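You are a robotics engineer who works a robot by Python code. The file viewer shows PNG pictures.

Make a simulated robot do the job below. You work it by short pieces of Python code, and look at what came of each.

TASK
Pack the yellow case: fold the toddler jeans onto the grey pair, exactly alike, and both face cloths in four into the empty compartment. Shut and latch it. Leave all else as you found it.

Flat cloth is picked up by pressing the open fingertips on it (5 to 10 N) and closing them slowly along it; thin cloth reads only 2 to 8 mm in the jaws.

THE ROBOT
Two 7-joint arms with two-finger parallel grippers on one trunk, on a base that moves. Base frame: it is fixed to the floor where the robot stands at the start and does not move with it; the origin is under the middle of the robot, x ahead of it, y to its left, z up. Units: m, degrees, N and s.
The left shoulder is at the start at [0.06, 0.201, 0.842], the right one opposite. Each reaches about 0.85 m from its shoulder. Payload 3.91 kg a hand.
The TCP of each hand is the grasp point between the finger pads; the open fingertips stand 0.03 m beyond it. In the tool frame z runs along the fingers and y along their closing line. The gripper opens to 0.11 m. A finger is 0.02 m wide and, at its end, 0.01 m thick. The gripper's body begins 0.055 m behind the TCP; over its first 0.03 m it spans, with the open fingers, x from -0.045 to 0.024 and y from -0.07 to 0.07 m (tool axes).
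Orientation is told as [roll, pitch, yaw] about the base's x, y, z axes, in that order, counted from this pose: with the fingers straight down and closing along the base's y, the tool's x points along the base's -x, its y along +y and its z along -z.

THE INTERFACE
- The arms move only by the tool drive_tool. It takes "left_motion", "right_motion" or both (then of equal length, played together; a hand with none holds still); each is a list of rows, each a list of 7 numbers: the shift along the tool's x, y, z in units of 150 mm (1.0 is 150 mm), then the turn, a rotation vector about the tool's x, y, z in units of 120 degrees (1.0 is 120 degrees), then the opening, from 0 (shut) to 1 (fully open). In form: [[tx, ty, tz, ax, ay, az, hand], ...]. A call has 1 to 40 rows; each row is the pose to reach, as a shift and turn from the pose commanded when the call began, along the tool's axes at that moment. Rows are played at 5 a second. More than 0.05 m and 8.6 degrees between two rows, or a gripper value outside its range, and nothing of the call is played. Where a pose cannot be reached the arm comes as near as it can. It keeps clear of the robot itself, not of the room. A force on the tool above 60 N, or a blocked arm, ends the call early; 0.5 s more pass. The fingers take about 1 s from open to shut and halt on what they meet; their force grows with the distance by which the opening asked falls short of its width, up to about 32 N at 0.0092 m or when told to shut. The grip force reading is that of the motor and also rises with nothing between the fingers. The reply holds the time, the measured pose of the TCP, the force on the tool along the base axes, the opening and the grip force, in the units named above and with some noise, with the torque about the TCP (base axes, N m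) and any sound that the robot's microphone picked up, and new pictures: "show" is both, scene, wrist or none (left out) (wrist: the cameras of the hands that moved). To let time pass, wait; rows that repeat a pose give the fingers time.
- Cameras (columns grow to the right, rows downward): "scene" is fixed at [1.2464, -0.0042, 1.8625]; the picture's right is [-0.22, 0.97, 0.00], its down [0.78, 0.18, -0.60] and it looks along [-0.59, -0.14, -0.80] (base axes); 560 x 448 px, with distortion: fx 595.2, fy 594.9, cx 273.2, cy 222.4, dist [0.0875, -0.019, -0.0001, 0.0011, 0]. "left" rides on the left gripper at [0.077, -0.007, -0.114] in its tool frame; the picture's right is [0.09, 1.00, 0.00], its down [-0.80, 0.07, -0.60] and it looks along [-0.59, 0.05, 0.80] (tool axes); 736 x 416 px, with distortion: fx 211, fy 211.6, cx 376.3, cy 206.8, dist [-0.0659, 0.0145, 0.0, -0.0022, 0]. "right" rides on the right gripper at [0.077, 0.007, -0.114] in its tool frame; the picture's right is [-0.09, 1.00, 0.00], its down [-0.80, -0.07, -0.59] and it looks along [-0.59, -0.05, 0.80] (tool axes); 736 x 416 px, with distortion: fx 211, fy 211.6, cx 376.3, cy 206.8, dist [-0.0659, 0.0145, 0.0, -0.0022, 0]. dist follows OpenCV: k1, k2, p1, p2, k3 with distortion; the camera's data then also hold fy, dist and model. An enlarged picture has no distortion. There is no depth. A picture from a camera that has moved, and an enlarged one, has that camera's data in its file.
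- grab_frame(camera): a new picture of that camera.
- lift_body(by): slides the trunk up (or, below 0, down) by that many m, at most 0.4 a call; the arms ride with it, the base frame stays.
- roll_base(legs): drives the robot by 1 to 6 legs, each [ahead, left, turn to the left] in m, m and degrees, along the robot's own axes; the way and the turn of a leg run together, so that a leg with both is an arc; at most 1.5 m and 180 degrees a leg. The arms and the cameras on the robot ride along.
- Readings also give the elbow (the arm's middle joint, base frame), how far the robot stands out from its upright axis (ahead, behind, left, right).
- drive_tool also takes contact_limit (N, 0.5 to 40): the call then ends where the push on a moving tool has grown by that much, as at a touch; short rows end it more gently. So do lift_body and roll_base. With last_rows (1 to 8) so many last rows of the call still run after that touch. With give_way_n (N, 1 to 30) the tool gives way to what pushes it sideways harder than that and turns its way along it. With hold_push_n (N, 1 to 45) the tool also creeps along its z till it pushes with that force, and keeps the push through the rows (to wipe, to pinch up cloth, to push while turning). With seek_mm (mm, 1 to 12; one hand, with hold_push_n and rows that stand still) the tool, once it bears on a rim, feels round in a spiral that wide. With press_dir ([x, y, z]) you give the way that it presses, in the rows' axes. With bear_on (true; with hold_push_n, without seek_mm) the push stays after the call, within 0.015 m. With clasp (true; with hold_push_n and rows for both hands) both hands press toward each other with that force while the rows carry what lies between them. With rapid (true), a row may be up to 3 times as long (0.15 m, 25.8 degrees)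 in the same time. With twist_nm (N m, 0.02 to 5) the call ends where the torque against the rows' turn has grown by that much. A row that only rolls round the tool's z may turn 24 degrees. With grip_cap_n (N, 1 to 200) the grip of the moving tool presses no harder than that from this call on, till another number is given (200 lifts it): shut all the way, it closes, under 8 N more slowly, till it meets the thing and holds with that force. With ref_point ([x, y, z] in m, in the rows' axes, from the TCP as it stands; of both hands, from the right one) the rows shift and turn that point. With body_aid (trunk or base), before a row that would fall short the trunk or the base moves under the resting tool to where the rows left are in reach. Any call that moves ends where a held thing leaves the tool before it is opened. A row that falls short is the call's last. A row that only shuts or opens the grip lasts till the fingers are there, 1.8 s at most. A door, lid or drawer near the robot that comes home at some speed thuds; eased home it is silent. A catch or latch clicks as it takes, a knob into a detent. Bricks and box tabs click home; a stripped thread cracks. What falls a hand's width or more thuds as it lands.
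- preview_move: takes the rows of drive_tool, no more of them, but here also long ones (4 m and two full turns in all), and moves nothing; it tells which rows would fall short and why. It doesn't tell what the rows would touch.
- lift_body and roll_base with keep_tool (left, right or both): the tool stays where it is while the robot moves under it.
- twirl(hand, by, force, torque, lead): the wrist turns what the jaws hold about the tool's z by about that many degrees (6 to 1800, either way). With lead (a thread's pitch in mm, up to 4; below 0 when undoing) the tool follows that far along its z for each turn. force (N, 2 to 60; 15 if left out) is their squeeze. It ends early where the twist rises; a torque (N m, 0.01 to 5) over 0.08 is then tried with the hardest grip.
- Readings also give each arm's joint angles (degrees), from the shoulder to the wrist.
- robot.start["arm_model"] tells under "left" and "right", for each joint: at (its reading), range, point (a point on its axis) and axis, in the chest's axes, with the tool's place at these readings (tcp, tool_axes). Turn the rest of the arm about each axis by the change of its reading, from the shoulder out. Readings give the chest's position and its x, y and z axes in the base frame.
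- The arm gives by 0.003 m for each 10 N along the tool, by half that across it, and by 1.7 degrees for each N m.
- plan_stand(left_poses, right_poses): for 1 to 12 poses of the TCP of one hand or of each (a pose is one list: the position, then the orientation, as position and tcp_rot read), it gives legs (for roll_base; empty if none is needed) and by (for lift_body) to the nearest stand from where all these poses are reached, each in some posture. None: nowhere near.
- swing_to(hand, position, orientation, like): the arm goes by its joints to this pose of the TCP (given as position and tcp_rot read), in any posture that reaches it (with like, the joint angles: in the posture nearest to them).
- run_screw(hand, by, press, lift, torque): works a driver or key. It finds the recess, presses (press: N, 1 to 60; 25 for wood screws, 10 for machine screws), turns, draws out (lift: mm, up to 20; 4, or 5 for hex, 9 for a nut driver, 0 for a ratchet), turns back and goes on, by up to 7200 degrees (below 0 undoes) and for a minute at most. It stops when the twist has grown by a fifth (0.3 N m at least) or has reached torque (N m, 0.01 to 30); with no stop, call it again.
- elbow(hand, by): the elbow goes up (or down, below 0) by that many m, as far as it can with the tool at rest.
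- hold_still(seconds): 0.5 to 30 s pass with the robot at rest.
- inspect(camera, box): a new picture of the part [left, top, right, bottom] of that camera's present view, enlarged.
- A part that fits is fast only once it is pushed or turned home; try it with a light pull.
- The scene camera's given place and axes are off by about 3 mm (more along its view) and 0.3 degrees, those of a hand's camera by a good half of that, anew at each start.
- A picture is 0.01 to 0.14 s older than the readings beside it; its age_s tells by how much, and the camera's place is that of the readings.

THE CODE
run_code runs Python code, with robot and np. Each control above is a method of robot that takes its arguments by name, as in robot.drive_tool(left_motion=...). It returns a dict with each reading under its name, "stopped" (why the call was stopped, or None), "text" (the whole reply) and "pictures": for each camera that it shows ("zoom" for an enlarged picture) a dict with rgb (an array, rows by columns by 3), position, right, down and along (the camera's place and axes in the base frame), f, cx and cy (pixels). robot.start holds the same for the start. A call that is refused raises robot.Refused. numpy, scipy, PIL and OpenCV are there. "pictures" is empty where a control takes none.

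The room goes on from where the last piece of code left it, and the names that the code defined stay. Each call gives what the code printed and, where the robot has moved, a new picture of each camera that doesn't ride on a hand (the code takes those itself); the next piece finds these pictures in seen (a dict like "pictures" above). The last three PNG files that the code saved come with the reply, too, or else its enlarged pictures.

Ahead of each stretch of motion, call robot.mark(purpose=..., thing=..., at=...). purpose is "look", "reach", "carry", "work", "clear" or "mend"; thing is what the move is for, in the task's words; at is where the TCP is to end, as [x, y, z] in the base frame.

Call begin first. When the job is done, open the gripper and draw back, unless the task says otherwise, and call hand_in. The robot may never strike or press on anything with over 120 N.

Request:
begin()

```text
The code runs in /workdir/runs/start0.
time: 0.0
left_position: [0.4416, 0.0578, 0.9892]
left_tcp_rot: [0.0, 0.1, 0.0]
left_ft_force: [0.0, 0.0, 0.0]
left_wrist_torque: [0.0, 0.0, 0.0]
left_gripper_width: 0.1102
left_grasp_force: 0.1
left_joint angles: [-34.4, 25.7, -0.8, 68.3, -16.4, 97.1, 33.2]
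left_elbow: [0.181, 0.228, 1.156]
right_position: [0.3631, -0.3634, 1.0649]
right_tcp_rot: [0.1, 0.0, 0.0]
right_ft_force: [0.0, 0.0, 0.0]
right_wrist_torque: [0.0, 0.0, 0.0]
right_gripper_width: 0.1102
right_grasp_force: 0.0
right_joint angles: [-68.6, 14.4, -92.3, 64.9, -4.2, 107.6, -24.4]
right_elbow: [0.091, -0.24, 1.176]
trunk travel left (down, up): [-0.286, 0.304]
robot x, y, heading: [-0.0004, 0.0004, -0.0]
stands out: [0.49, 0.29, 0.3, 0.43]
chest position: [0.0012, -0.0004, 0.8416]
chest axes: [[1.0, 0.0, -0.0015], [0.0, 1.0, 0.0005], [0.0015, -0.0005, 1.0]]
at 0 s; pictures: scene
```

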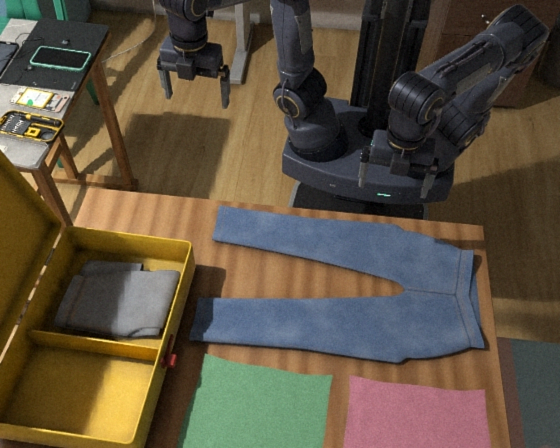

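```python
from PIL import Image
import cv2, json
print(robot.start.keys())
print(robot.start['arm_model'])
def save(p,name,scale=1):
    im=Image.fromarray(p['rgb'])
    if scale!=1: im=im.resize((int(im.width*scale),int(im.height*scale)),Image.LANCZOS)
    im.save(name)
P={}
for c in ['scene','left','right']:
    r=robot.grab_frame(camera=c)
    P[c]=r['pictures'][c]
    print({k:v for k,v in P[c].items() if k!='rgb'})
    save(P[c],c+'0.png',2)
```

```text
dict_keys(['stopped', 'text', 'time', 'left_position', 'left_tcp_rot', 'left_ft_force', 'left_wrist_torque', 'left_gripper_width', 'left_grasp_force', 'left_joint angles', 'left_elbow', 'right_position', 'right_tcp_rot', 'right_ft_force', 'right_wrist_torque', 'right_gripper_width', 'right_grasp_force', 'right_joint angles', 'right_elbow', 'trunk travel left (down, up)', 'robot x, y, heading', 'stands out', 'chest position', 'chest axes', 'pictures', 'arm_model'])
{'left': {'at': [-34.43, 25.74, -0.8, 68.26, -16.38, 97.12, 33.19], 'range': [[-129.0, 129.0], [-84.0, 118.0], [-147.0, 147.0], [2.0, 152.0], [-164.0, 164.0], [-115.0, 115.0], [-172.0, 172.0]], 'point': [[0.059, 0.1466, -0.1509], [0.0588, 0.2018, 0.0002], [0.0949, 0.2098, 0.0946], [0.1794, 0.2284, 0.3148], [0.2622, 0.1742, 0.3274], [0.4383, 0.0589, 0.3541], [0.4384, 0.0588, 0.2841]], 'axis': [[-0.0014, 0.3434, 0.9392], [0.5658, 0.7747, -0.2824], [-0.3568, -0.0787, -0.9309], [0.5554, 0.7834, -0.2791], [-0.8299, 0.5435, -0.1258], [0.5478, 0.8366, 0.0007], [-0.0019, 0.0004, 1.0]], 'slides': [False, False, False, False, False, False, False], 'tcp': [0.4387, 0.0588, 0.1491], 'tool_axes': [[-1.0, 0.0004, -0.0019], [0.0004, 1.0, -0.0004], [0.0019, -0.0004, -1.0]]}, 'right': {'at': [-68.56, 14.37, -92.32, 64.9, -4.16, 107.65, -24.36], 'range': [[-129.0, 129.0], [-84.0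, 118.0], [-147.0, 147.0], [2.0, 152.0], [-164.0, 164.0], [-115.0, 115.0], [-172.0, 172.0]], 'point': [[0.059, -0.1459, -0.1508], [0.0588, -0.201, 0.0004], [0.0678, -0.2126, 0.1007], [0.0889, -0.2397, 0.3348], [0.1755, -0.279, 0.3653], [0.3595, -0.3625, 0.43], [0.3597, -0.3625, 0.36]], 'axis': [[0.0014, 0.3424, -0.9396], [-0.931, 0.3435, 0.1238], [0.0893, -0.1146, 0.9894], [0.3915, 0.9175, 0.0709], [0.8673, -0.3936, 0.3049], [0.4128, 0.9108, 0.0018], [0.0024, 0.0009, -1.0]], 'slides': [False, False, False, False, False, False, False], 'tcp': [0.36, -0.3623, 0.2249], 'tool_axes': [[-1.0, 0.0002, -0.0024], [0.0002, 1.0, 0.0009], [0.0024, 0.0009, -1.0]]}}
{'position': array([ 1.2464, -0.0042,  1.8625]), 'right': array([-0.2241,  0.9746,  0.    ]), 'down': array([ 0.7772,  0.1787, -0.6034]), 'along': array([-0.588 , -0.1352, -0.7975]), 'f': 595.2, 'cx': 273.2, 'cy': 222.4, 'fy': 594.9, 'dist': array([ 0.0875, -0.019 , -0.0001,  0.0011,  0.    ]), 'model': 'radial', 'age_s': 0.062}
{'position': array([0.3644, 0.0506, 1.1024]), 'right': array([-0.0871,  0.9962,  0.0017]), 'down': array([0.8025, 0.0692, 0.5927]), 'along': array([ 0.5904,  0.053 , -0.8054]), 'f': 211.0, 'cx': 376.3, 'cy': 206.8, 'fy': 211.6, 'dist': array([-0.0659,  0.0145,  0.    , -0.0022,  0.    ]), 'model': 'radial', 'age_s': 0.035}
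{'position': array([ 0.2863, -0.3565,  1.1786]), 'right': array([0.0886, 0.9961, 0.0028]), 'down': array([ 0.802 , -0.073 ,  0.5928]), 'along': array([ 0.5908, -0.0502, -0.8053]), 'f': 211.0, 'cx': 376.3, 'cy': 206.8, 'fy': 211.6, 'dist': array([-0.0659,  0.0145,  0.    , -0.0022,  0.    ]), 'model': 'radial', 'age_s': 0.02}
at 0 s; pictures: scene0.png, left0.png, right0.png
```

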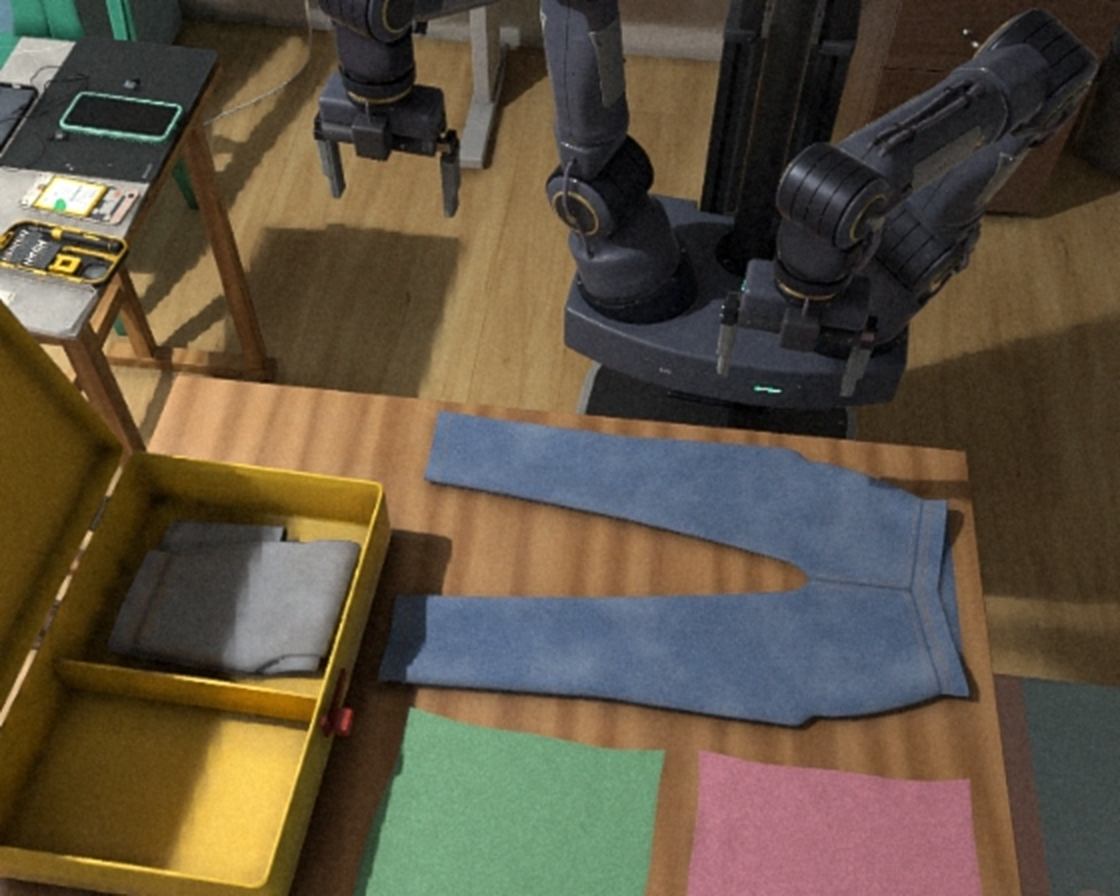

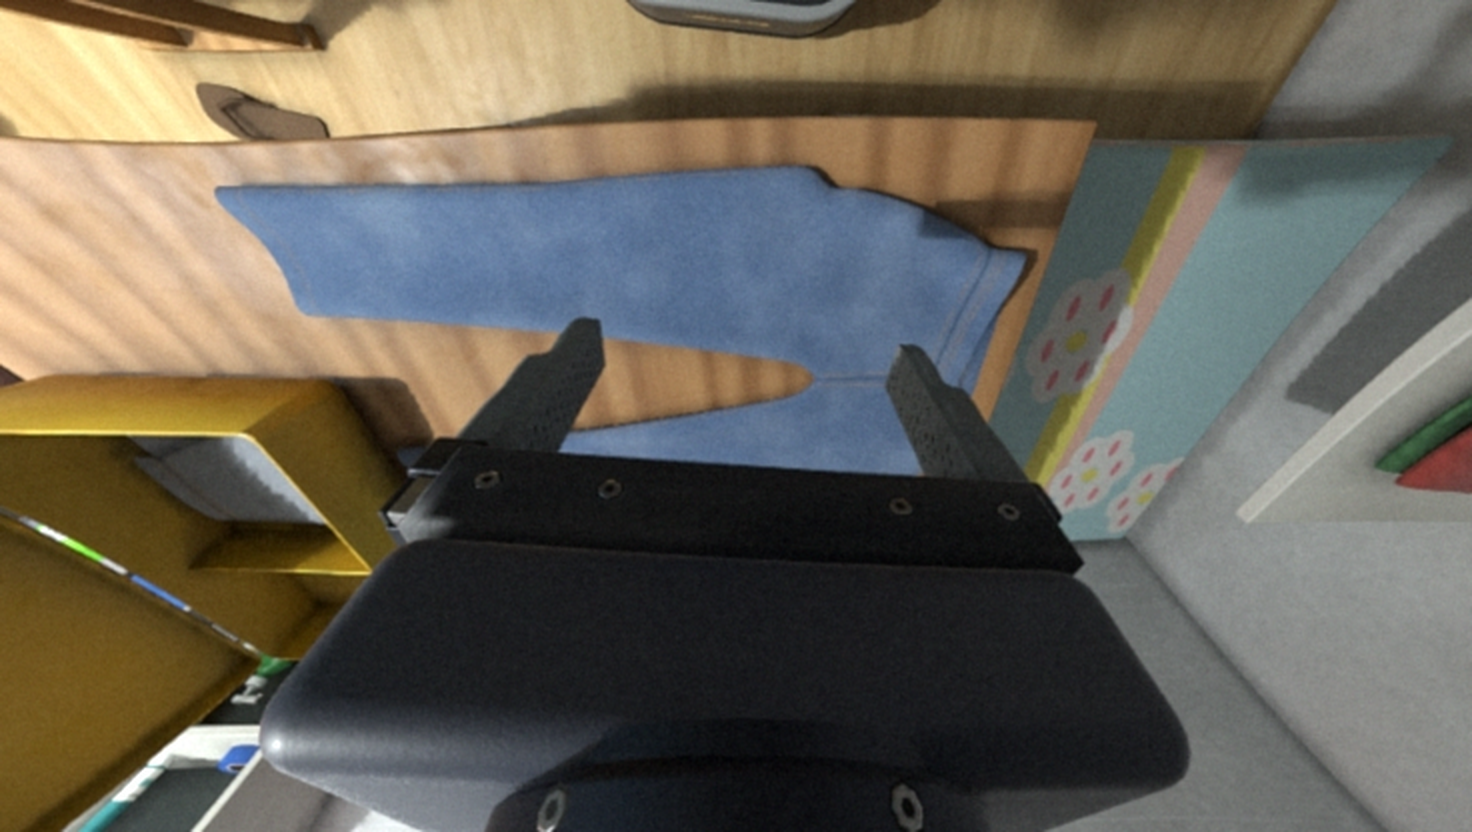

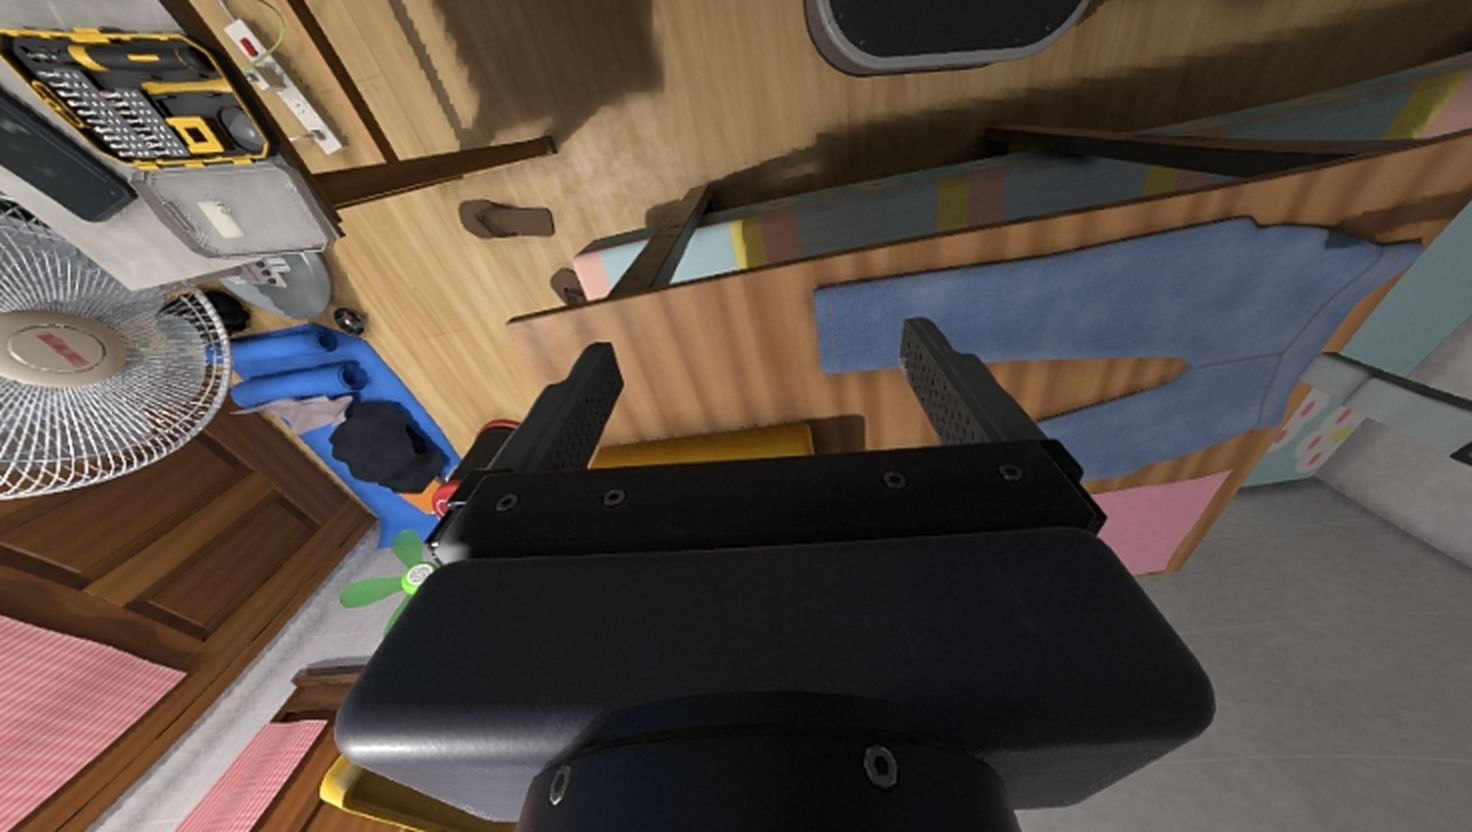

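```python
Z={}
for n,b in [('grey',[40,240,200,368]),('latch',[130,320,210,384]),('waist',[380,215,510,375])]:
    r=robot.inspect(camera='scene',box=b)
    Z[n]=r['pictures']['zoom']
    print({k:v for k,v in Z[n].items() if k!='rgb'},Z[n]['rgb'].shape)
    save(Z[n],n+'.png',1.5)
```

```text
{'position': array([ 1.2464, -0.0042,  1.8625]), 'right': array([-0.2241,  0.9746,  0.    ]), 'down': array([ 0.7772,  0.1787, -0.6034]), 'along': array([-0.588 , -0.1352, -0.7975]), 'f': 2080.2, 'cx': 810.0, 'cy': -60.9, 'age_s': 0.062} (445, 560, 3)
{'position': array([ 1.2464, -0.0042,  1.8625]), 'right': array([-0.2241,  0.9746,  0.    ]), 'down': array([ 0.7772,  0.1787, -0.6034]), 'along': array([-0.588 , -0.1352, -0.7975]), 'f': 4171.0, 'cx': 998.8, 'cy': -680.1, 'age_s': 0.062} (445, 560, 3)
{'position': array([ 1.2464, -0.0042,  1.8625]), 'right': array([-0.2241,  0.9746,  0.    ]), 'down': array([ 0.7772,  0.1787, -0.6034]), 'along': array([-0.588 , -0.1352, -0.7975]), 'f': 1670.1, 'cx': -196.0, 'cy': 20.7, 'age_s': 0.062} (445, 560, 3)
at 0 s; pictures: grey.png, latch.png, waist.png
```

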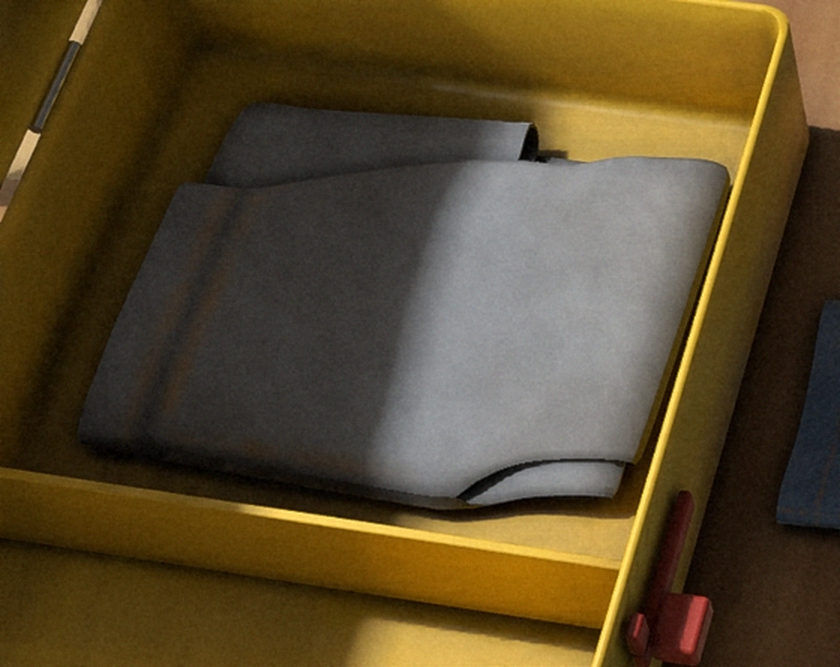

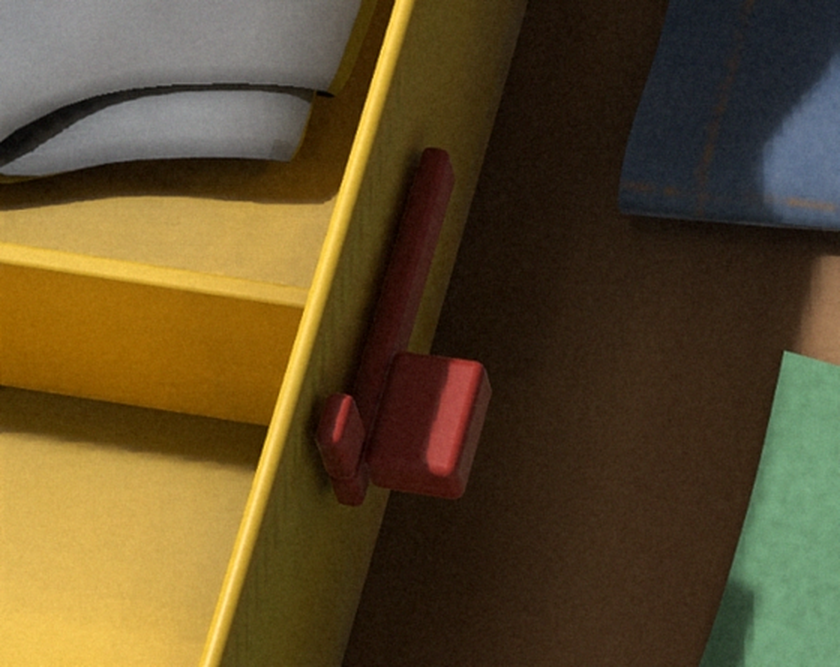

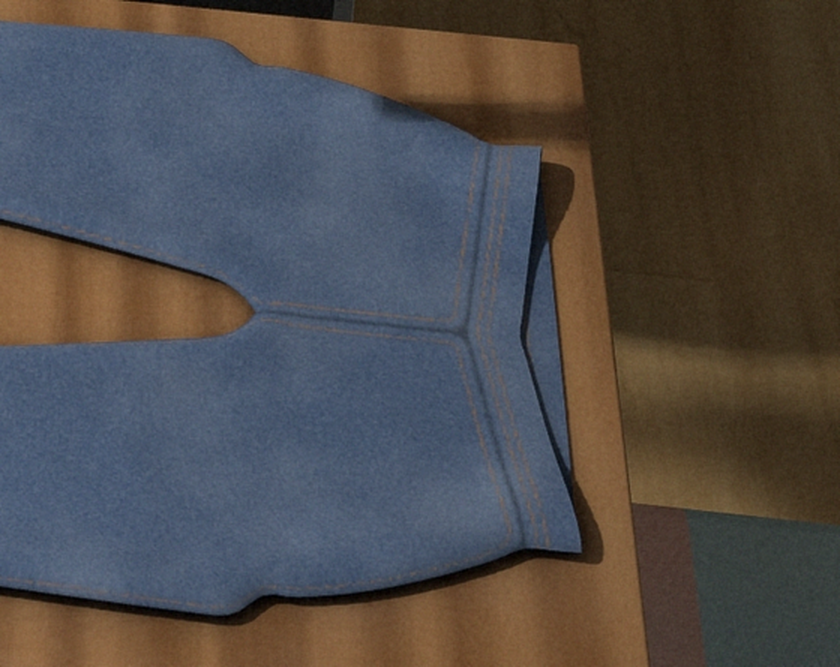

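```python
def ray(p,u,v):
    K=np.array([[p['f'],0,p['cx']],[0,p.get('fy',p['f']),p['cy']],[0,0,1.]])
    if 'dist' in p and p['dist'] is not None:
        x,y=cv2.undistortPointsIter(np.array([[[u,v]]],float),K,np.array(p['dist'],float),None,None,(cv2.TERM_CRITERIA_COUNT,100,0))[0,0]
    else: x,y=(u-p['cx'])/p['f'],(v-p['cy'])/p['f']
    d=np.array(p['right'])*x+np.array(p['down'])*y+np.array(p['along'])
    return np.array(p['position']),d/np.linalg.norm(d)
def hit(p,u,v,z):
    o,d=ray(p,u,v); return o+d*(z-o[2])/d[2]
def tri(*obs):
    A=np.zeros((3,3));b=np.zeros(3);R=[]
    for p,u,v in obs:
        o,d=ray(p,u,v);M=np.eye(3)-np.outer(d,d);A+=M;b+=M@o;R.append((M,o))
    x=np.linalg.solve(A,b); return x,[round(float(np.linalg.norm(M@(x-o))),4) for M,o in R]
def proj(p,X):
    X=np.atleast_2d(np.array(X,float))-p['position']
    c=np.stack([X@p['right'],X@p['down'],X@p['along']],1)
    x=c[:,0]/c[:,2];y=c[:,1]/c[:,2]
    if 'dist' in p:
        k1,k2,p1,p2,k3=p['dist'];r2=x*x+y*y;s=1+k1*r2+k2*r2**2+k3*r2**3
        x,y=x*s+2*p1*x*y+p2*(r2+2*x*x),y*s+p1*(r2+2*y*y)+2*p2*x*y
    return np.stack([x*p['f']+p['cx'],y*p.get('fy',p['f'])+p['cy']],1)
np.set_printoptions(precision=4,suppress=True)
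S,L,R=P['scene'],P['left'],P['right']
h=lambda p,u,v:(p,u/2-.25,v/2-.25)
print('table NL',tri(h(S,966,451),h(L,1096,121)))
print('table NR',tri(h(S,178,376),h(R,510,320)))
print('crotch',tri(h(S,808,579),h(L,815,379),h(R,1187,365)))
print('hem near out',tri(h(S,439,411),h(L,216,188),h(R,815,290)))
print('hem near in',tri(h(S,425,478),h(L,299,313),h(R,822,374)))
print('waist near',tri(h(S,947,501),h(L,1026,253),h(R,1421,243)))
print('case corner',tri(h(S,381,485),h(L,250,433)))
print('pink corner',tri(h(S,970,779),h(R,1232,470)))
for n,b in [('g1',[70,250,165,300]),('g2',[100,300,185,350]),('g3',[45,255,125,345])]:
    r=robot.inspect(camera='scene',box=b)
    Z[n]=r['pictures']['zoom']
    a=Z[n]['rgb'].astype(float)/255
    Image.fromarray((255*a**0.6).astype('uint8')).resize((int(a.shape[1]*1.6),int(a.shape[0]*1.6)),Image.LANCZOS).save(n+'.png')
```

```text
table NL (array([0.3446, 0.2764, 0.7756]), [0.0028, 0.0028])
table NR (array([ 0.442 , -0.6336,  0.7703]), [0.0073, 0.0073])
crotch (array([0.5559, 0.1214, 0.7804]), [0.0042, 0.0023, 0.0027])
hem near out (array([ 0.4329, -0.3142,  0.7902]), [0.0049, 0.001, 0.0049])
hem near in (array([ 0.5256, -0.3061,  0.7889]), [0.0036, 0.0034, 0.0038])
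waist near (array([0.4298, 0.2554, 0.7925]), [0.0049, 0.0031, 0.002])
case corner (array([ 0.5955, -0.3285,  0.8587]), [0.0011, 0.0011])
pink corner (array([0.7373, 0.2833, 0.7811]), [0.0026, 0.0026])
at 0 s; pictures: g1.png, g2.png, g3.png
```

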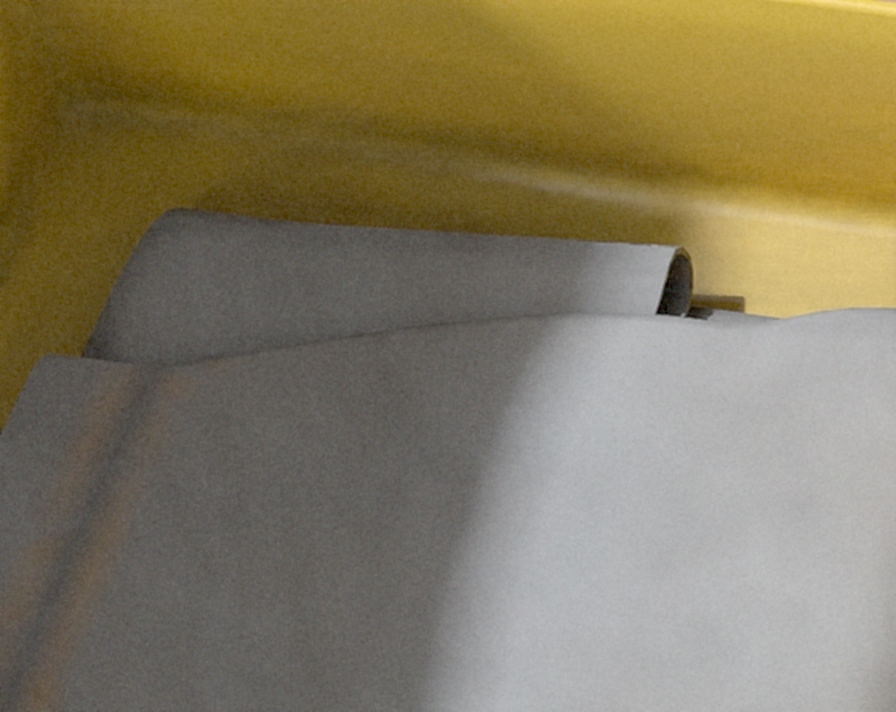

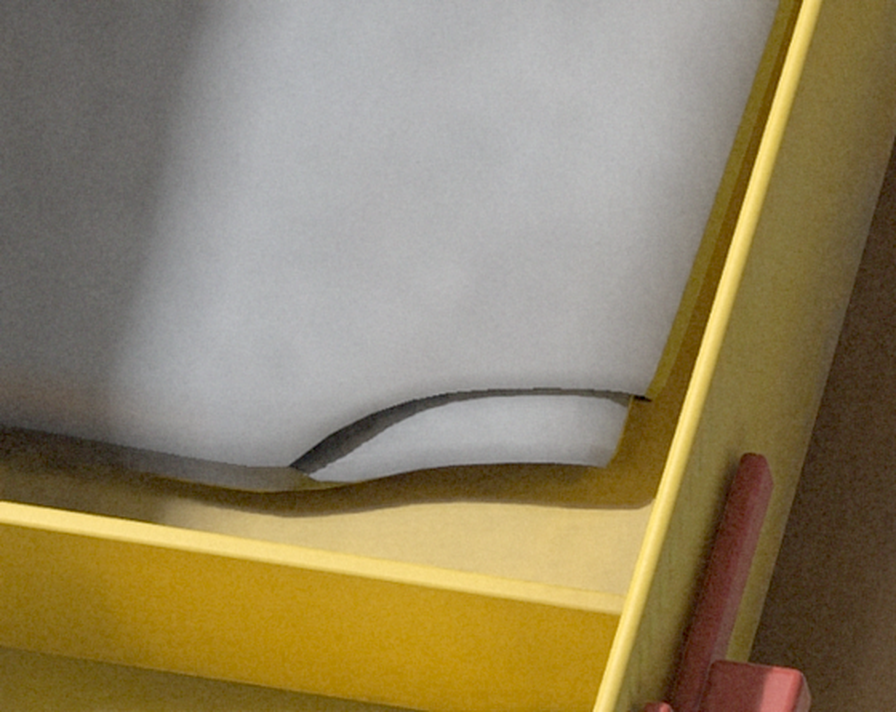

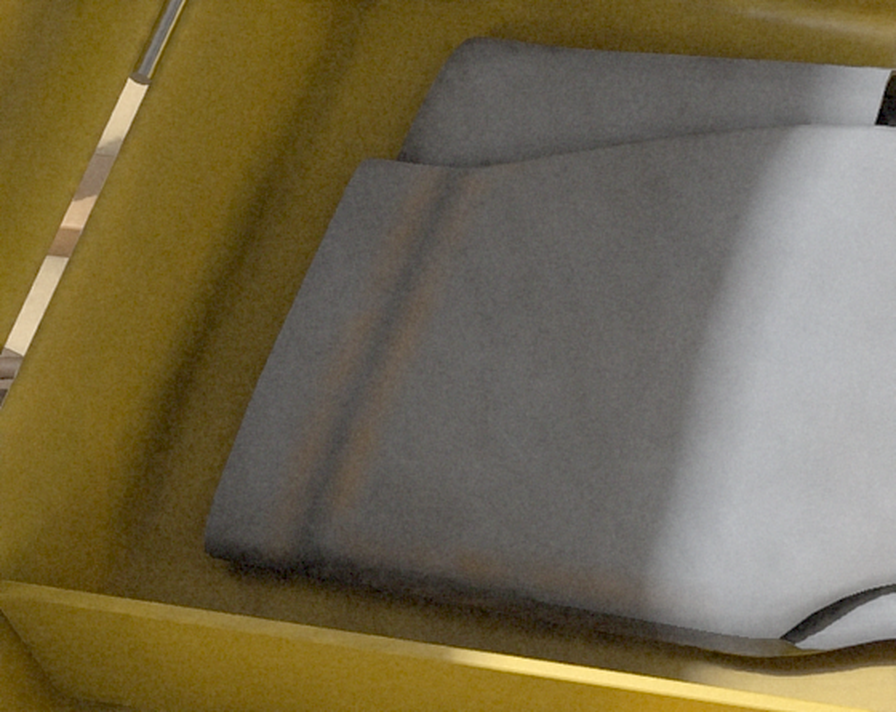

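```python
from PIL import ImageDraw
def plan(p,z,x0,x1,y0,y1,res=0.001,name=None,grid=0.05,gamma=1.0):
    # picture: columns = +y, rows = +x (as scene camera)
    xs=np.arange(x0,x1,res);ys=np.arange(y0,y1,res)
    X,Y=np.meshgrid(xs,ys,indexing='ij')
    pts=np.stack([X.ravel(),Y.ravel(),np.full(X.size,z)],1)
    uv=proj(p,pts)
    dep=(pts-p['position'])@p['along']
    uv[dep<0.02]=-99
    if 'dist' in p:
        q=pts-p['position']; r2=((q@p['right'])**2+(q@p['down'])**2)/dep**2; uv[r2>7]=-99
    im=cv2.remap(p['rgb'],uv[:,0].reshape(X.shape).astype('f4'),uv[:,1].reshape(X.shape).astype('f4'),cv2.INTER_CUBIC)
    im=(255*(im/255.)**gamma).astype('uint8')
    I=Image.fromarray(im)
    if grid:
        d=ImageDraw.Draw(I,'RGBA')
        for x in np.arange(np.ceil(x0/grid)*grid,x1,grid):
            r=(x-x0)/res;d.line([(0,r),(I.width,r)],fill=(255,255,255,70));d.text((2,r),'%.2f'%x,fill=(255,255,0,255))
        for y in np.arange(np.ceil(y0/grid)*grid,y1,grid):
            c=(y-y0)/res;d.line([(c,0),(c,I.height)],fill=(255,255,255,70));d.text((c+2,2),'%.2f'%y,fill=(255,255,0,255))
    if name:I.save(name)
    return I
plan(S,0.778,0.3,1.1,-0.8,0.4,0.0009,'plan.png')
plan(Z['grey'],0.80,0.55,0.9,-0.65,-0.28,0.0004,'plang.png',gamma=0.6)
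plan(L,0.778,0.3,0.8,-0.5,0.4,0.0008,'planL.png')
```

```text
at 0 s; pictures: plan.png, plang.png, planL.png
```

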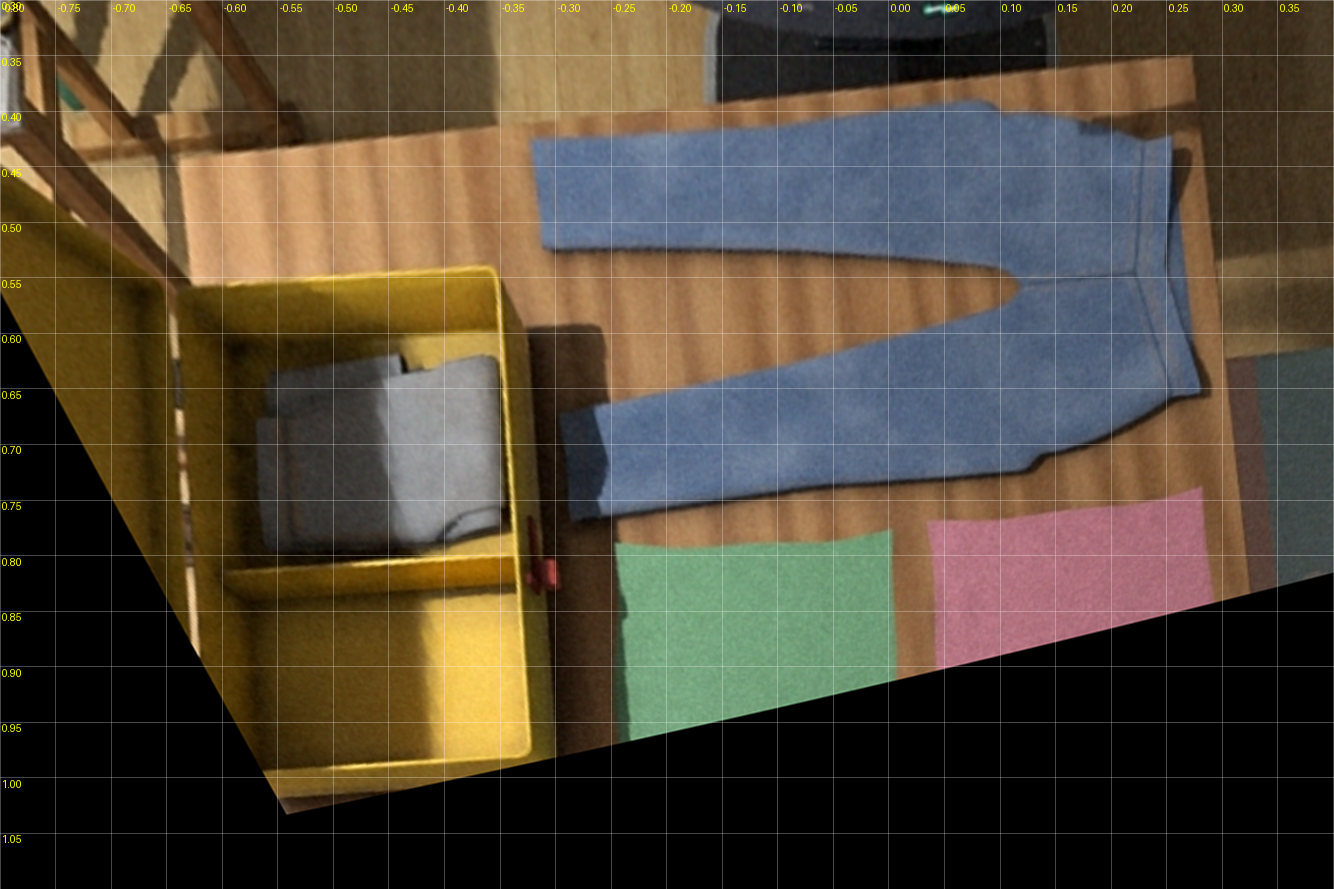

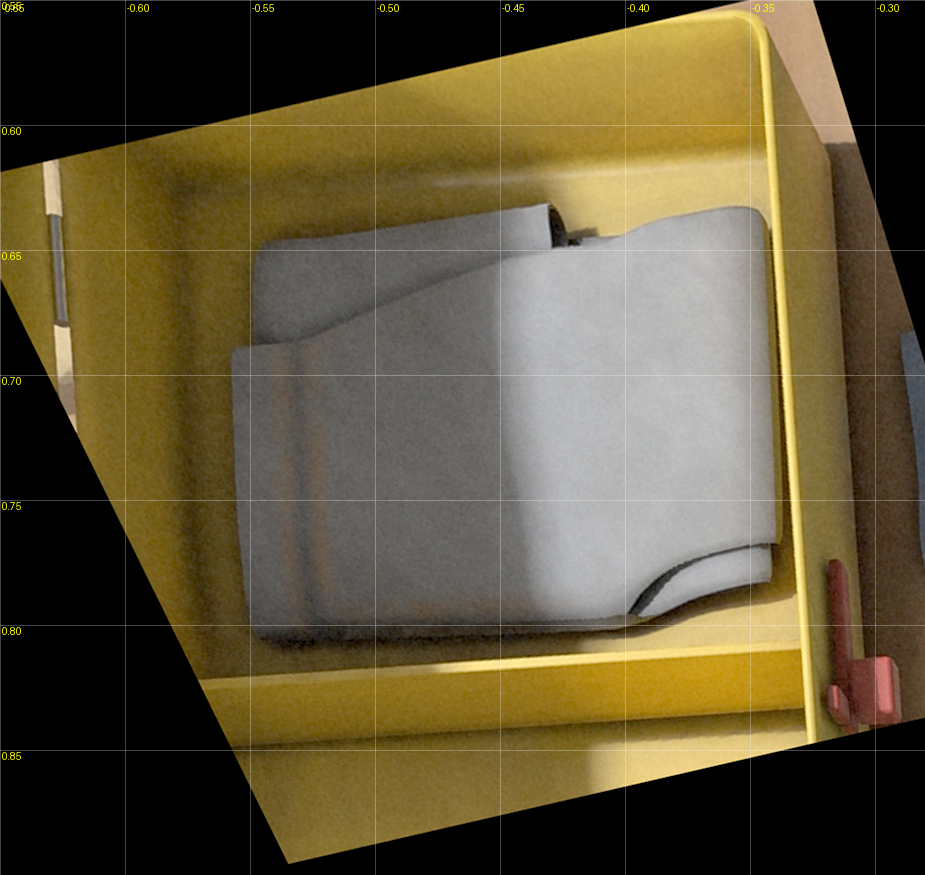

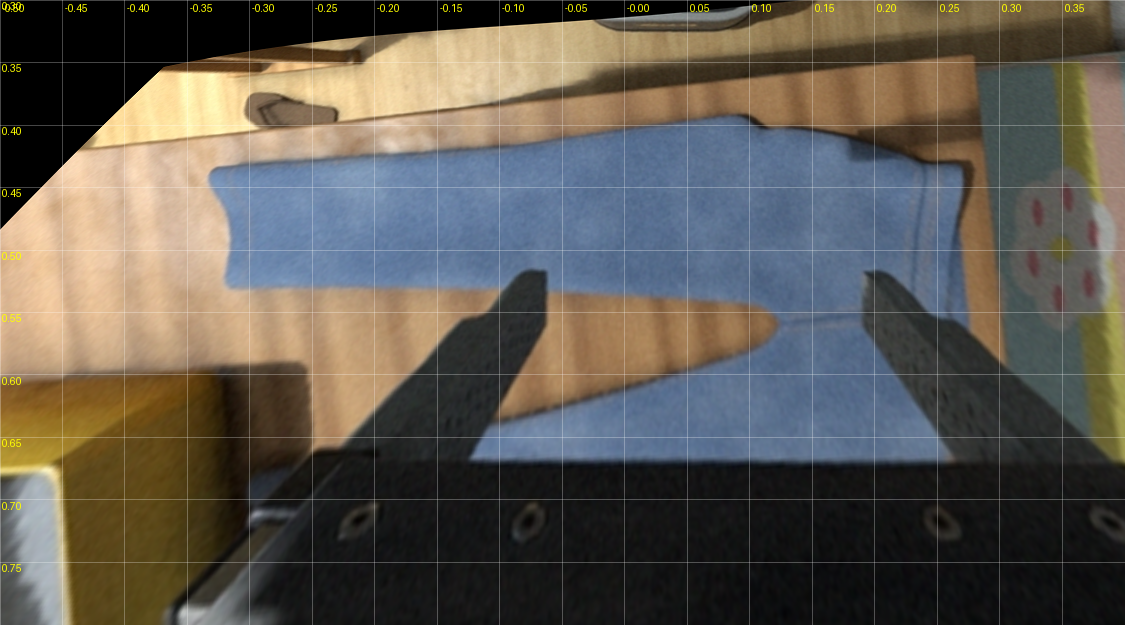

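```python
def zoom(cam,b,name,sc=1.5,g=1.0):
    r=robot.inspect(camera=cam,box=b); p=r['pictures']['zoom']; Z[name]=p
    a=p['rgb'].astype(float)/255
    Image.fromarray((255*a**g).astype('uint8')).resize((int(a.shape[1]*sc),int(a.shape[0]*sc)),Image.LANCZOS).save(name+'.png')
    return p
zoom('right',[250,0,736,200],'under',2,0.6)
zoom('scene',[260,60,480,236],'body',2,0.55)
for nm,(u,v) in dict(legR=(705,188),legL=(990,128),legL2=(985,143),sideleg=(553,146)).items():
    print(nm,hit(R,u/2,v/2,0))
for z in [0.1,0.2,0.3]:
    print(z,hit(R,900/2,75/2,z),hit(R,1000/2,60/2,z),hit(R,810/2,20/2,z),hit(L,760/2,37/2,z),hit(S,582/2,400/2,z),hit(S,857/2,420/2,z))
```

```text
legR [ 0.438  -0.4865  0.    ]
legL [0.3582 0.2139 0.    ]
legL2 [0.3893 0.208  0.    ]
sideleg [ 0.3077 -0.8389  0.    ]
0.1 [ 0.2451 -0.0433  0.1   ] [0.2321 0.1614 0.1   ] [ 0.1442 -0.227   0.1   ] [0.2461 0.057  0.1   ] [-0.173  -0.2608  0.1   ] [-0.2403  0.2511  0.1   ]
0.2 [ 0.2489 -0.0724  0.2   ] [0.2371 0.1134 0.2   ] [ 0.1574 -0.239   0.2   ] [0.2579 0.0564 0.2   ] [-0.0925 -0.2462  0.2   ] [-0.156   0.2366  0.2   ]
0.3 [ 0.2528 -0.1014  0.3   ] [0.2421 0.0654 0.3   ] [ 0.1706 -0.251   0.3   ] [0.2697 0.0558 0.3   ] [-0.0119 -0.2317  0.3   ] [-0.0716  0.2221  0.3   ]
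at 0 s; pictures: under.png, body.png
```

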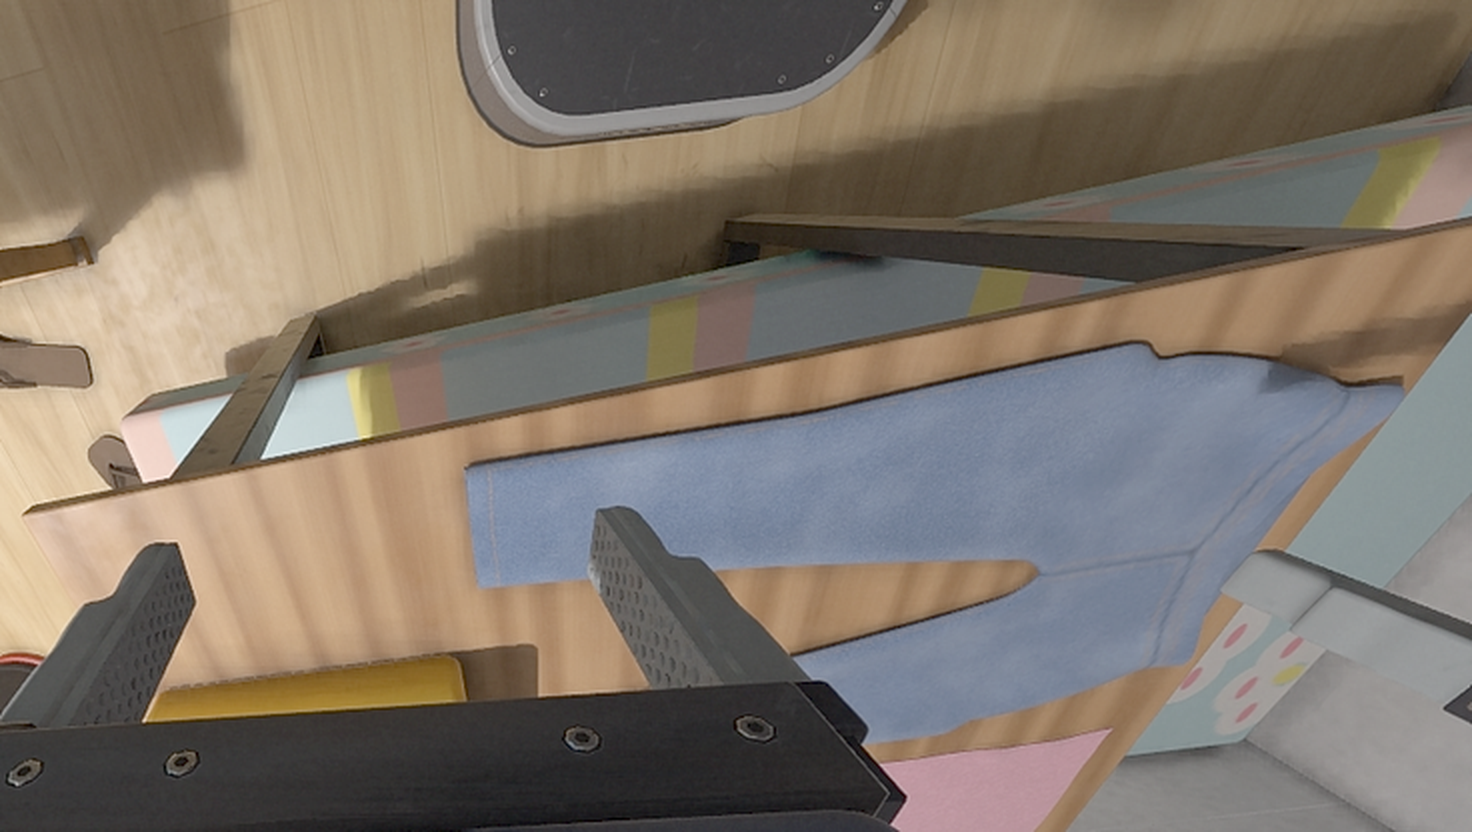

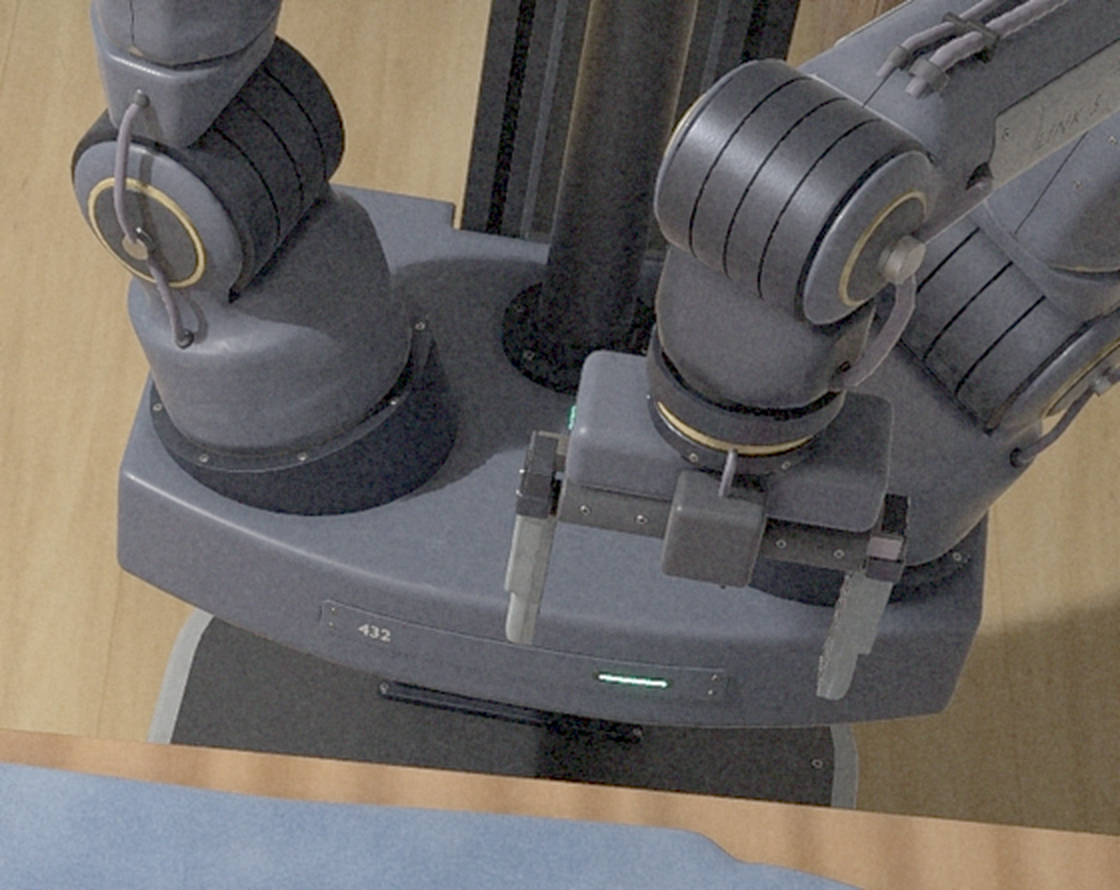

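```python
U=Z['under']
for u,v in [(160,390),(330,350),(720,265),(960,215),(1470,108)]:
    print('mat foot',hit(U,u/2,v/2,0))
for u,v in [(300,316),(320,315),(725,222),(725,240)]:
    print('leg',hit(U,u/2,v/2,0))
print('mat top L', [hit(L,1450/2,140/2,z) for z in (0,0.1,0.2)],[hit(L,1100/2,143/2,z) for z in (0,0.1,0.2)])
B=Z['body']
for nm,(u,v) in dict(cR=(120,475),cL=(980,625),mid=(540,630),col=(590,385),colb=(465,230)).items():
    print(nm,[hit(B,u/2,v/2,z) for z in (0.62,0.64,0.66)])
print('low',[hit(B,120/2,565/2,z) for z in (0.52,0.54,0.56)])
for nm,l,r_ in [('fold1',[[0.70,0.16,0.805,0,0,0],[0.41,0.13,0.81,0,0,0]],[[0.75,-0.22,0.805,0,0,0],[0.43,-0.25,0.81,0,0,0]]),
              ('cloth',[[1.0,0.28,0.805,0,-30,0],[1.0,0.05,0.805,0,-30,0]],[[0.8,0.28,0.805,0,0,0]]),
              ('case',[[0.72,-0.36,0.85,0,0,0]],[[0.72,-0.53,0.85,0,0,0],[0.93,-0.45,0.82,0,-20,0]])]:
    try:
        r=robot.plan_stand(left_poses=l,right_poses=r_); print(nm,r['text'])
    except Exception as e: print(nm,e)
```

```text
mat foot [ 0.5279 -0.7847  0.    ]
mat foot [ 0.4887 -0.4593  0.    ]
mat foot [0.4182 0.2088 0.    ]
mat foot [0.3827 0.5768 0.    ]
mat foot [0.315  1.2688 0.    ]
leg [ 0.4303 -0.5041  0.    ]
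leg [ 0.4319 -0.4691  0.    ]
leg [0.3586 0.2021 0.    ]
leg [0.3833 0.2083 0.    ]
mat top L [array([0.2606, 1.6565, 0.    ]), array([0.27  , 1.5108, 0.1   ]), array([0.2794, 1.3651, 0.2   ])] [array([0.3331, 0.8572, 0.    ]), array([0.336 , 0.7841, 0.1   ]), array([0.3388, 0.7109, 0.2   ])]
cR [array([ 0.0859, -0.2439,  0.62  ]), array([ 0.1046, -0.24  ,  0.64  ]), array([ 0.1233, -0.2362,  0.66  ])]
cL [array([0.0905, 0.2333, 0.62  ]), array([0.1091, 0.2295, 0.64  ]), array([0.1277, 0.2257, 0.66  ])]
mid [array([0.1473, 0.0019, 0.62  ]), array([0.165 , 0.0018, 0.64  ]), array([0.1827, 0.0017, 0.66  ])]
col [array([-0.0445,  0.0052,  0.62  ]), array([-0.0237,  0.005 ,  0.64  ]), array([-0.003 ,  0.0049,  0.66  ])]
colb [array([-0.1589, -0.0846,  0.62  ]), array([-0.1363, -0.0833,  0.64  ]), array([-0.1137, -0.082 ,  0.66  ])]
low [array([ 0.0642, -0.2474,  0.52  ]), array([ 0.0818, -0.2438,  0.54  ]), array([ 0.0994, -0.2402,  0.56  ])]
fold1 legs: [[0.075, 0.0, 0.0]]
by: 0.2
cloth legs: None
by: None
case legs: None
by: None
at 0 s; pictures: scene
```

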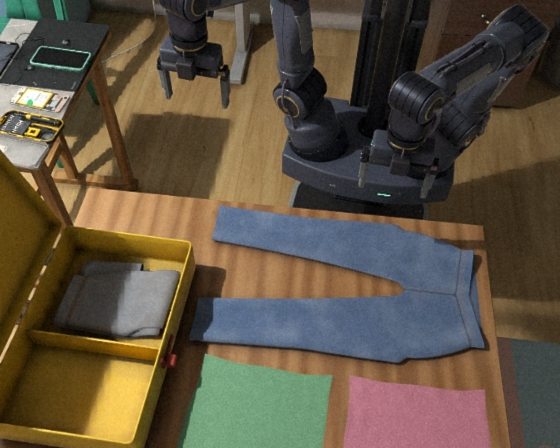

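```python
from scipy.spatial.transform import Rotation as Rot, Slerp
from scipy.optimize import least_squares
from scipy.interpolate import CubicSpline, PchipInterpolator
R0=np.diag([-1.,1,-1])
def rpy2R(e): return Rot.from_euler('xyz',e,degrees=True).as_matrix()@R0
def R2rpy(M): return Rot.from_matrix(M@R0.T).as_euler('xyz',degrees=True)
def rv(ax,deg): ax=np.array(ax,float); return Rot.from_rotvec(ax/np.linalg.norm(ax)*np.radians(deg)).as_matrix()
AM=robot.start['arm_model']
def fk(h,q):
    m=AM[h];Rm=np.eye(3);t=np.zeros(3);pts=[]
    for i in range(7):
        p=np.array(m['point'][i]);pts.append(Rm@p+t)
        Ri=rv(m['axis'][i],q[i]-m['at'][i])
        t=Rm@(p-Ri@p)+t;Rm=Rm@Ri
    return Rm@np.array(m['tcp'])+t,Rm@np.array(m['tool_axes']).T,pts
TH=5.9
fa=np.array([np.cos(np.radians(TH)),np.sin(np.radians(TH)),0]);fb=np.array([-fa[1],fa[0],0]);ez=np.array([0,0,1.])
def T(a,b,z): return a*fa+b*fb+z*ez
def AB(p): return np.array([p@fa,p@fb,p[2]])
def ik(h,p,M,stand,q0=None):
    a,b,hd,zc=stand
    C=rv(ez,hd);o=T(a,b,zc)
    pl=C.T@(p-o);Ml=C.T@M
    rg=np.array(AM[h]['range']);q0=np.array(AM[h]['at'] if q0 is None else q0,float)
    def f(q):
        x,Rr,_=fk(h,q)
        return np.r_[(x-pl)*1000,Rot.from_matrix(Rr@Ml.T).as_rotvec()*300,(q-q0)*0.002]
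    s=least_squares(f,np.clip(q0,rg[:,0]+3.1,rg[:,1]-3.1),bounds=(rg[:,0]+3,rg[:,1]-3),max_nfev=60)
    return s.x,np.linalg.norm(s.fun[:6])
def ori(yaw,tilt_a=0,tilt_b=0):
    # yaw from the table's axes; fingers lean toward +a / +b by the tilts
    return rv(fb,-tilt_a)@rv(fa,tilt_b)@rv(ez,yaw+TH)@R0
print(ori(0,20,0)[:,2],ori(0,0,20)[:,2])
for nm,p in dict(hemNo=(0.43,-0.318),hemNi=(0.525,-0.309),hemFi=(0.672,-0.295),hemFo=(0.768,-0.287),hipN=(0.391,0.085),hipF=(0.723,0.125),wN=(0.43,0.255),wF=(0.662,0.276),crotch=(0.557,0.119),g1=(0.79,-0.245),g2=(0.778,0.003),p1=(0.768,0.035),p2=(0.738,0.282)).items():
    print(nm,AB(np.array([*p,0]))[:2])
for st in [(0.09,-0.09,TH,0.94),(0.09,-0.09,TH,0.8416),(0.15,-0.15,TH,0.94)]:
    print(st)
    for h,seq in dict(left=[(T(0.70,0.12,0.805),ori(-90)),(T(0.57,0.12,0.94),ori(-90,15)),(T(0.44,0.12,0.82),ori(-90,35))],
                  right=[(T(0.72,-0.29,0.805),ori(90)),(T(0.57,-0.29,0.94),ori(90,15)),(T(0.42,-0.29,0.82),ori(90,35))]).items():
        q=None
        for p,M in seq:
            q,e=ik(h,p,M,st,q);print('  ',h,q.round(0),round(e,1))
```

```text
[ 0.3402  0.0352 -0.9397] [-0.0352  0.3402 -0.9397]
hemNo [ 0.395  -0.3605]
hemNi [ 0.4905 -0.3613]
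hemFi [ 0.6381 -0.3625]
hemFo [ 0.7344 -0.3644]
hipN [0.3977 0.0444]
hipF [0.732 0.05 ]
wN [0.4539 0.2094]
wF [0.6869 0.2065]
crotch [0.5663 0.0611]
g1 [ 0.7606 -0.3249]
g2 [ 0.7742 -0.077 ]
p1 [ 0.7675 -0.0441]
p2 [0.7631 0.2046]
(0.09, -0.09, 5.9, 0.94)
   left [  8.  55.  20.  63. -39.  71. -71.] 0.0
   left [ 13.  18.  27. 100. -36.  58. -62.] 0.0
   left [  37.   12.   43.  148. -117.   29.   17.] 0.0
   right [-16.  60. -31.  55.   7.  68. -93.] 0.0
   right [-41.  20. -38. 100. -11.  51. -81.] 0.0
   right [ -70.   18.  -70.  149. -161.    9.   71.] 12.2
(0.09, -0.09, 5.9, 0.8416)
   left [  4.  49.  20.  55. -35.  83. -74.] 0.0
   left [  6.  13.  25.  87. -30.  74. -68.] 0.0
   left [ 12. -13.  22. 139. -44.  26. -49.] 0.0
   right [-23.  58. -47.  47.  18.  83. -98.] 0.0
   right [-59.  20. -57.  87.  -5.  68. -86.] 0.0
   right [-60. -18. -35. 142. -65.  45. -27.] 0.0
(0.15, -0.15, 5.9, 0.94)
   left [ 27.  47.  37.  79. -51.  70. -67.] 0.0
   left [ 35.   5.  38. 110. -29.  54. -76.] 0.0
   left [-64. -30. -72. 149. -92.  35. -32.] 28.7
   right [-26.  53. -29.  74.   4.  59. -86.] 0.0
   right [-49.  13. -31. 110. -21.  52. -61.] 0.0
   right [-87.  19. -53. 149. -75.  21.  14.] 44.7
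at 0 s; pictures: none, as the robot has not moved
```

```python
def tplan(pics,z,a0,a1,b0,b1,res=0.0007,name=None,grid=0.05,gamma=1.0,marks=()):
    As=np.arange(a0,a1,res);Bs=np.arange(b0,b1,res)
    A,Bb=np.meshgrid(As,Bs,indexing='ij')
    pts=A.reshape(-1,1)*fa+Bb.reshape(-1,1)*fb+z*ez
    out=np.zeros(A.shape+(3,),'uint8')
    for p in pics:
        uv=proj(p,pts);q=pts-p['position'];dep=q@p['along']
        H,W=p['rgb'].shape[:2]
        ok=(dep>0.02)&(uv[:,0]>=1)&(uv[:,0]<W-2)&(uv[:,1]>=1)&(uv[:,1]<H-2)&(((q@p['right'])**2+(q@p['down'])**2)/dep**2<7)
        im=cv2.remap(p['rgb'],uv[:,0].reshape(A.shape).astype('f4'),uv[:,1].reshape(A.shape).astype('f4'),cv2.INTER_CUBIC)
        ok=ok.reshape(A.shape);out[ok]=im[ok]
    I=Image.fromarray((255*(out/255.)**gamma).astype('uint8'));d=ImageDraw.Draw(I,'RGBA')
    for x in np.arange(np.ceil(a0/grid)*grid,a1,grid):
        r=(x-a0)/res;d.line([(0,r),(I.width,r)],fill=(255,255,255,60));d.text((2,r),'%.2f'%x,fill=(255,255,0,255))
    for y in np.arange(np.ceil(b0/grid)*grid,b1,grid):
        c=(y-b0)/res;d.line([(c,0),(c,I.height)],fill=(255,255,255,60));d.text((c+2,2),'%.2f'%y,fill=(255,255,0,255))
    for a,b in marks:
        c,r=(b-b0)/res,(a-a0)/res;d.ellipse([c-3,r-3,c+3,r+3],outline=(255,0,0,255))
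    if name:I.save(name)
    return I
def splan(z,a0,a1,b0,b1,name,res=0.0007,tile=140,**k):
    s=robot.grab_frame(camera='scene')['pictures']['scene']
    uv=proj(s,[T(a,b,z) for a in (a0,a1) for b in (b0,b1)])
    u0,v0=np.maximum(uv.min(0),0);u1,v1=np.minimum(uv.max(0),[560,448])
    pics=[s];w,hh=tile,int(tile*0.8)
    for u in np.arange(u0,u1,w-12):
        for v in np.arange(v0,v1,hh-12):
            uu,vv=int(min(u,560-w)),int(min(v,448-hh))
            pics.append(robot.inspect(camera='scene',box=[uu,vv,uu+w,vv+hh])['pictures']['zoom'])
    tplan(pics,z,a0,a1,b0,b1,res,name,**k);return pics
pics0=splan(0.78,0.35,0.95,-0.45,0.27,'plan.png',res=0.0006)
tplan([Z['grey']],0.805,0.55,0.82,-0.68,-0.35,0.0004,'plang.png',gamma=0.6)
```

```text
at 0 s; pictures: plan.png, plang.png
```

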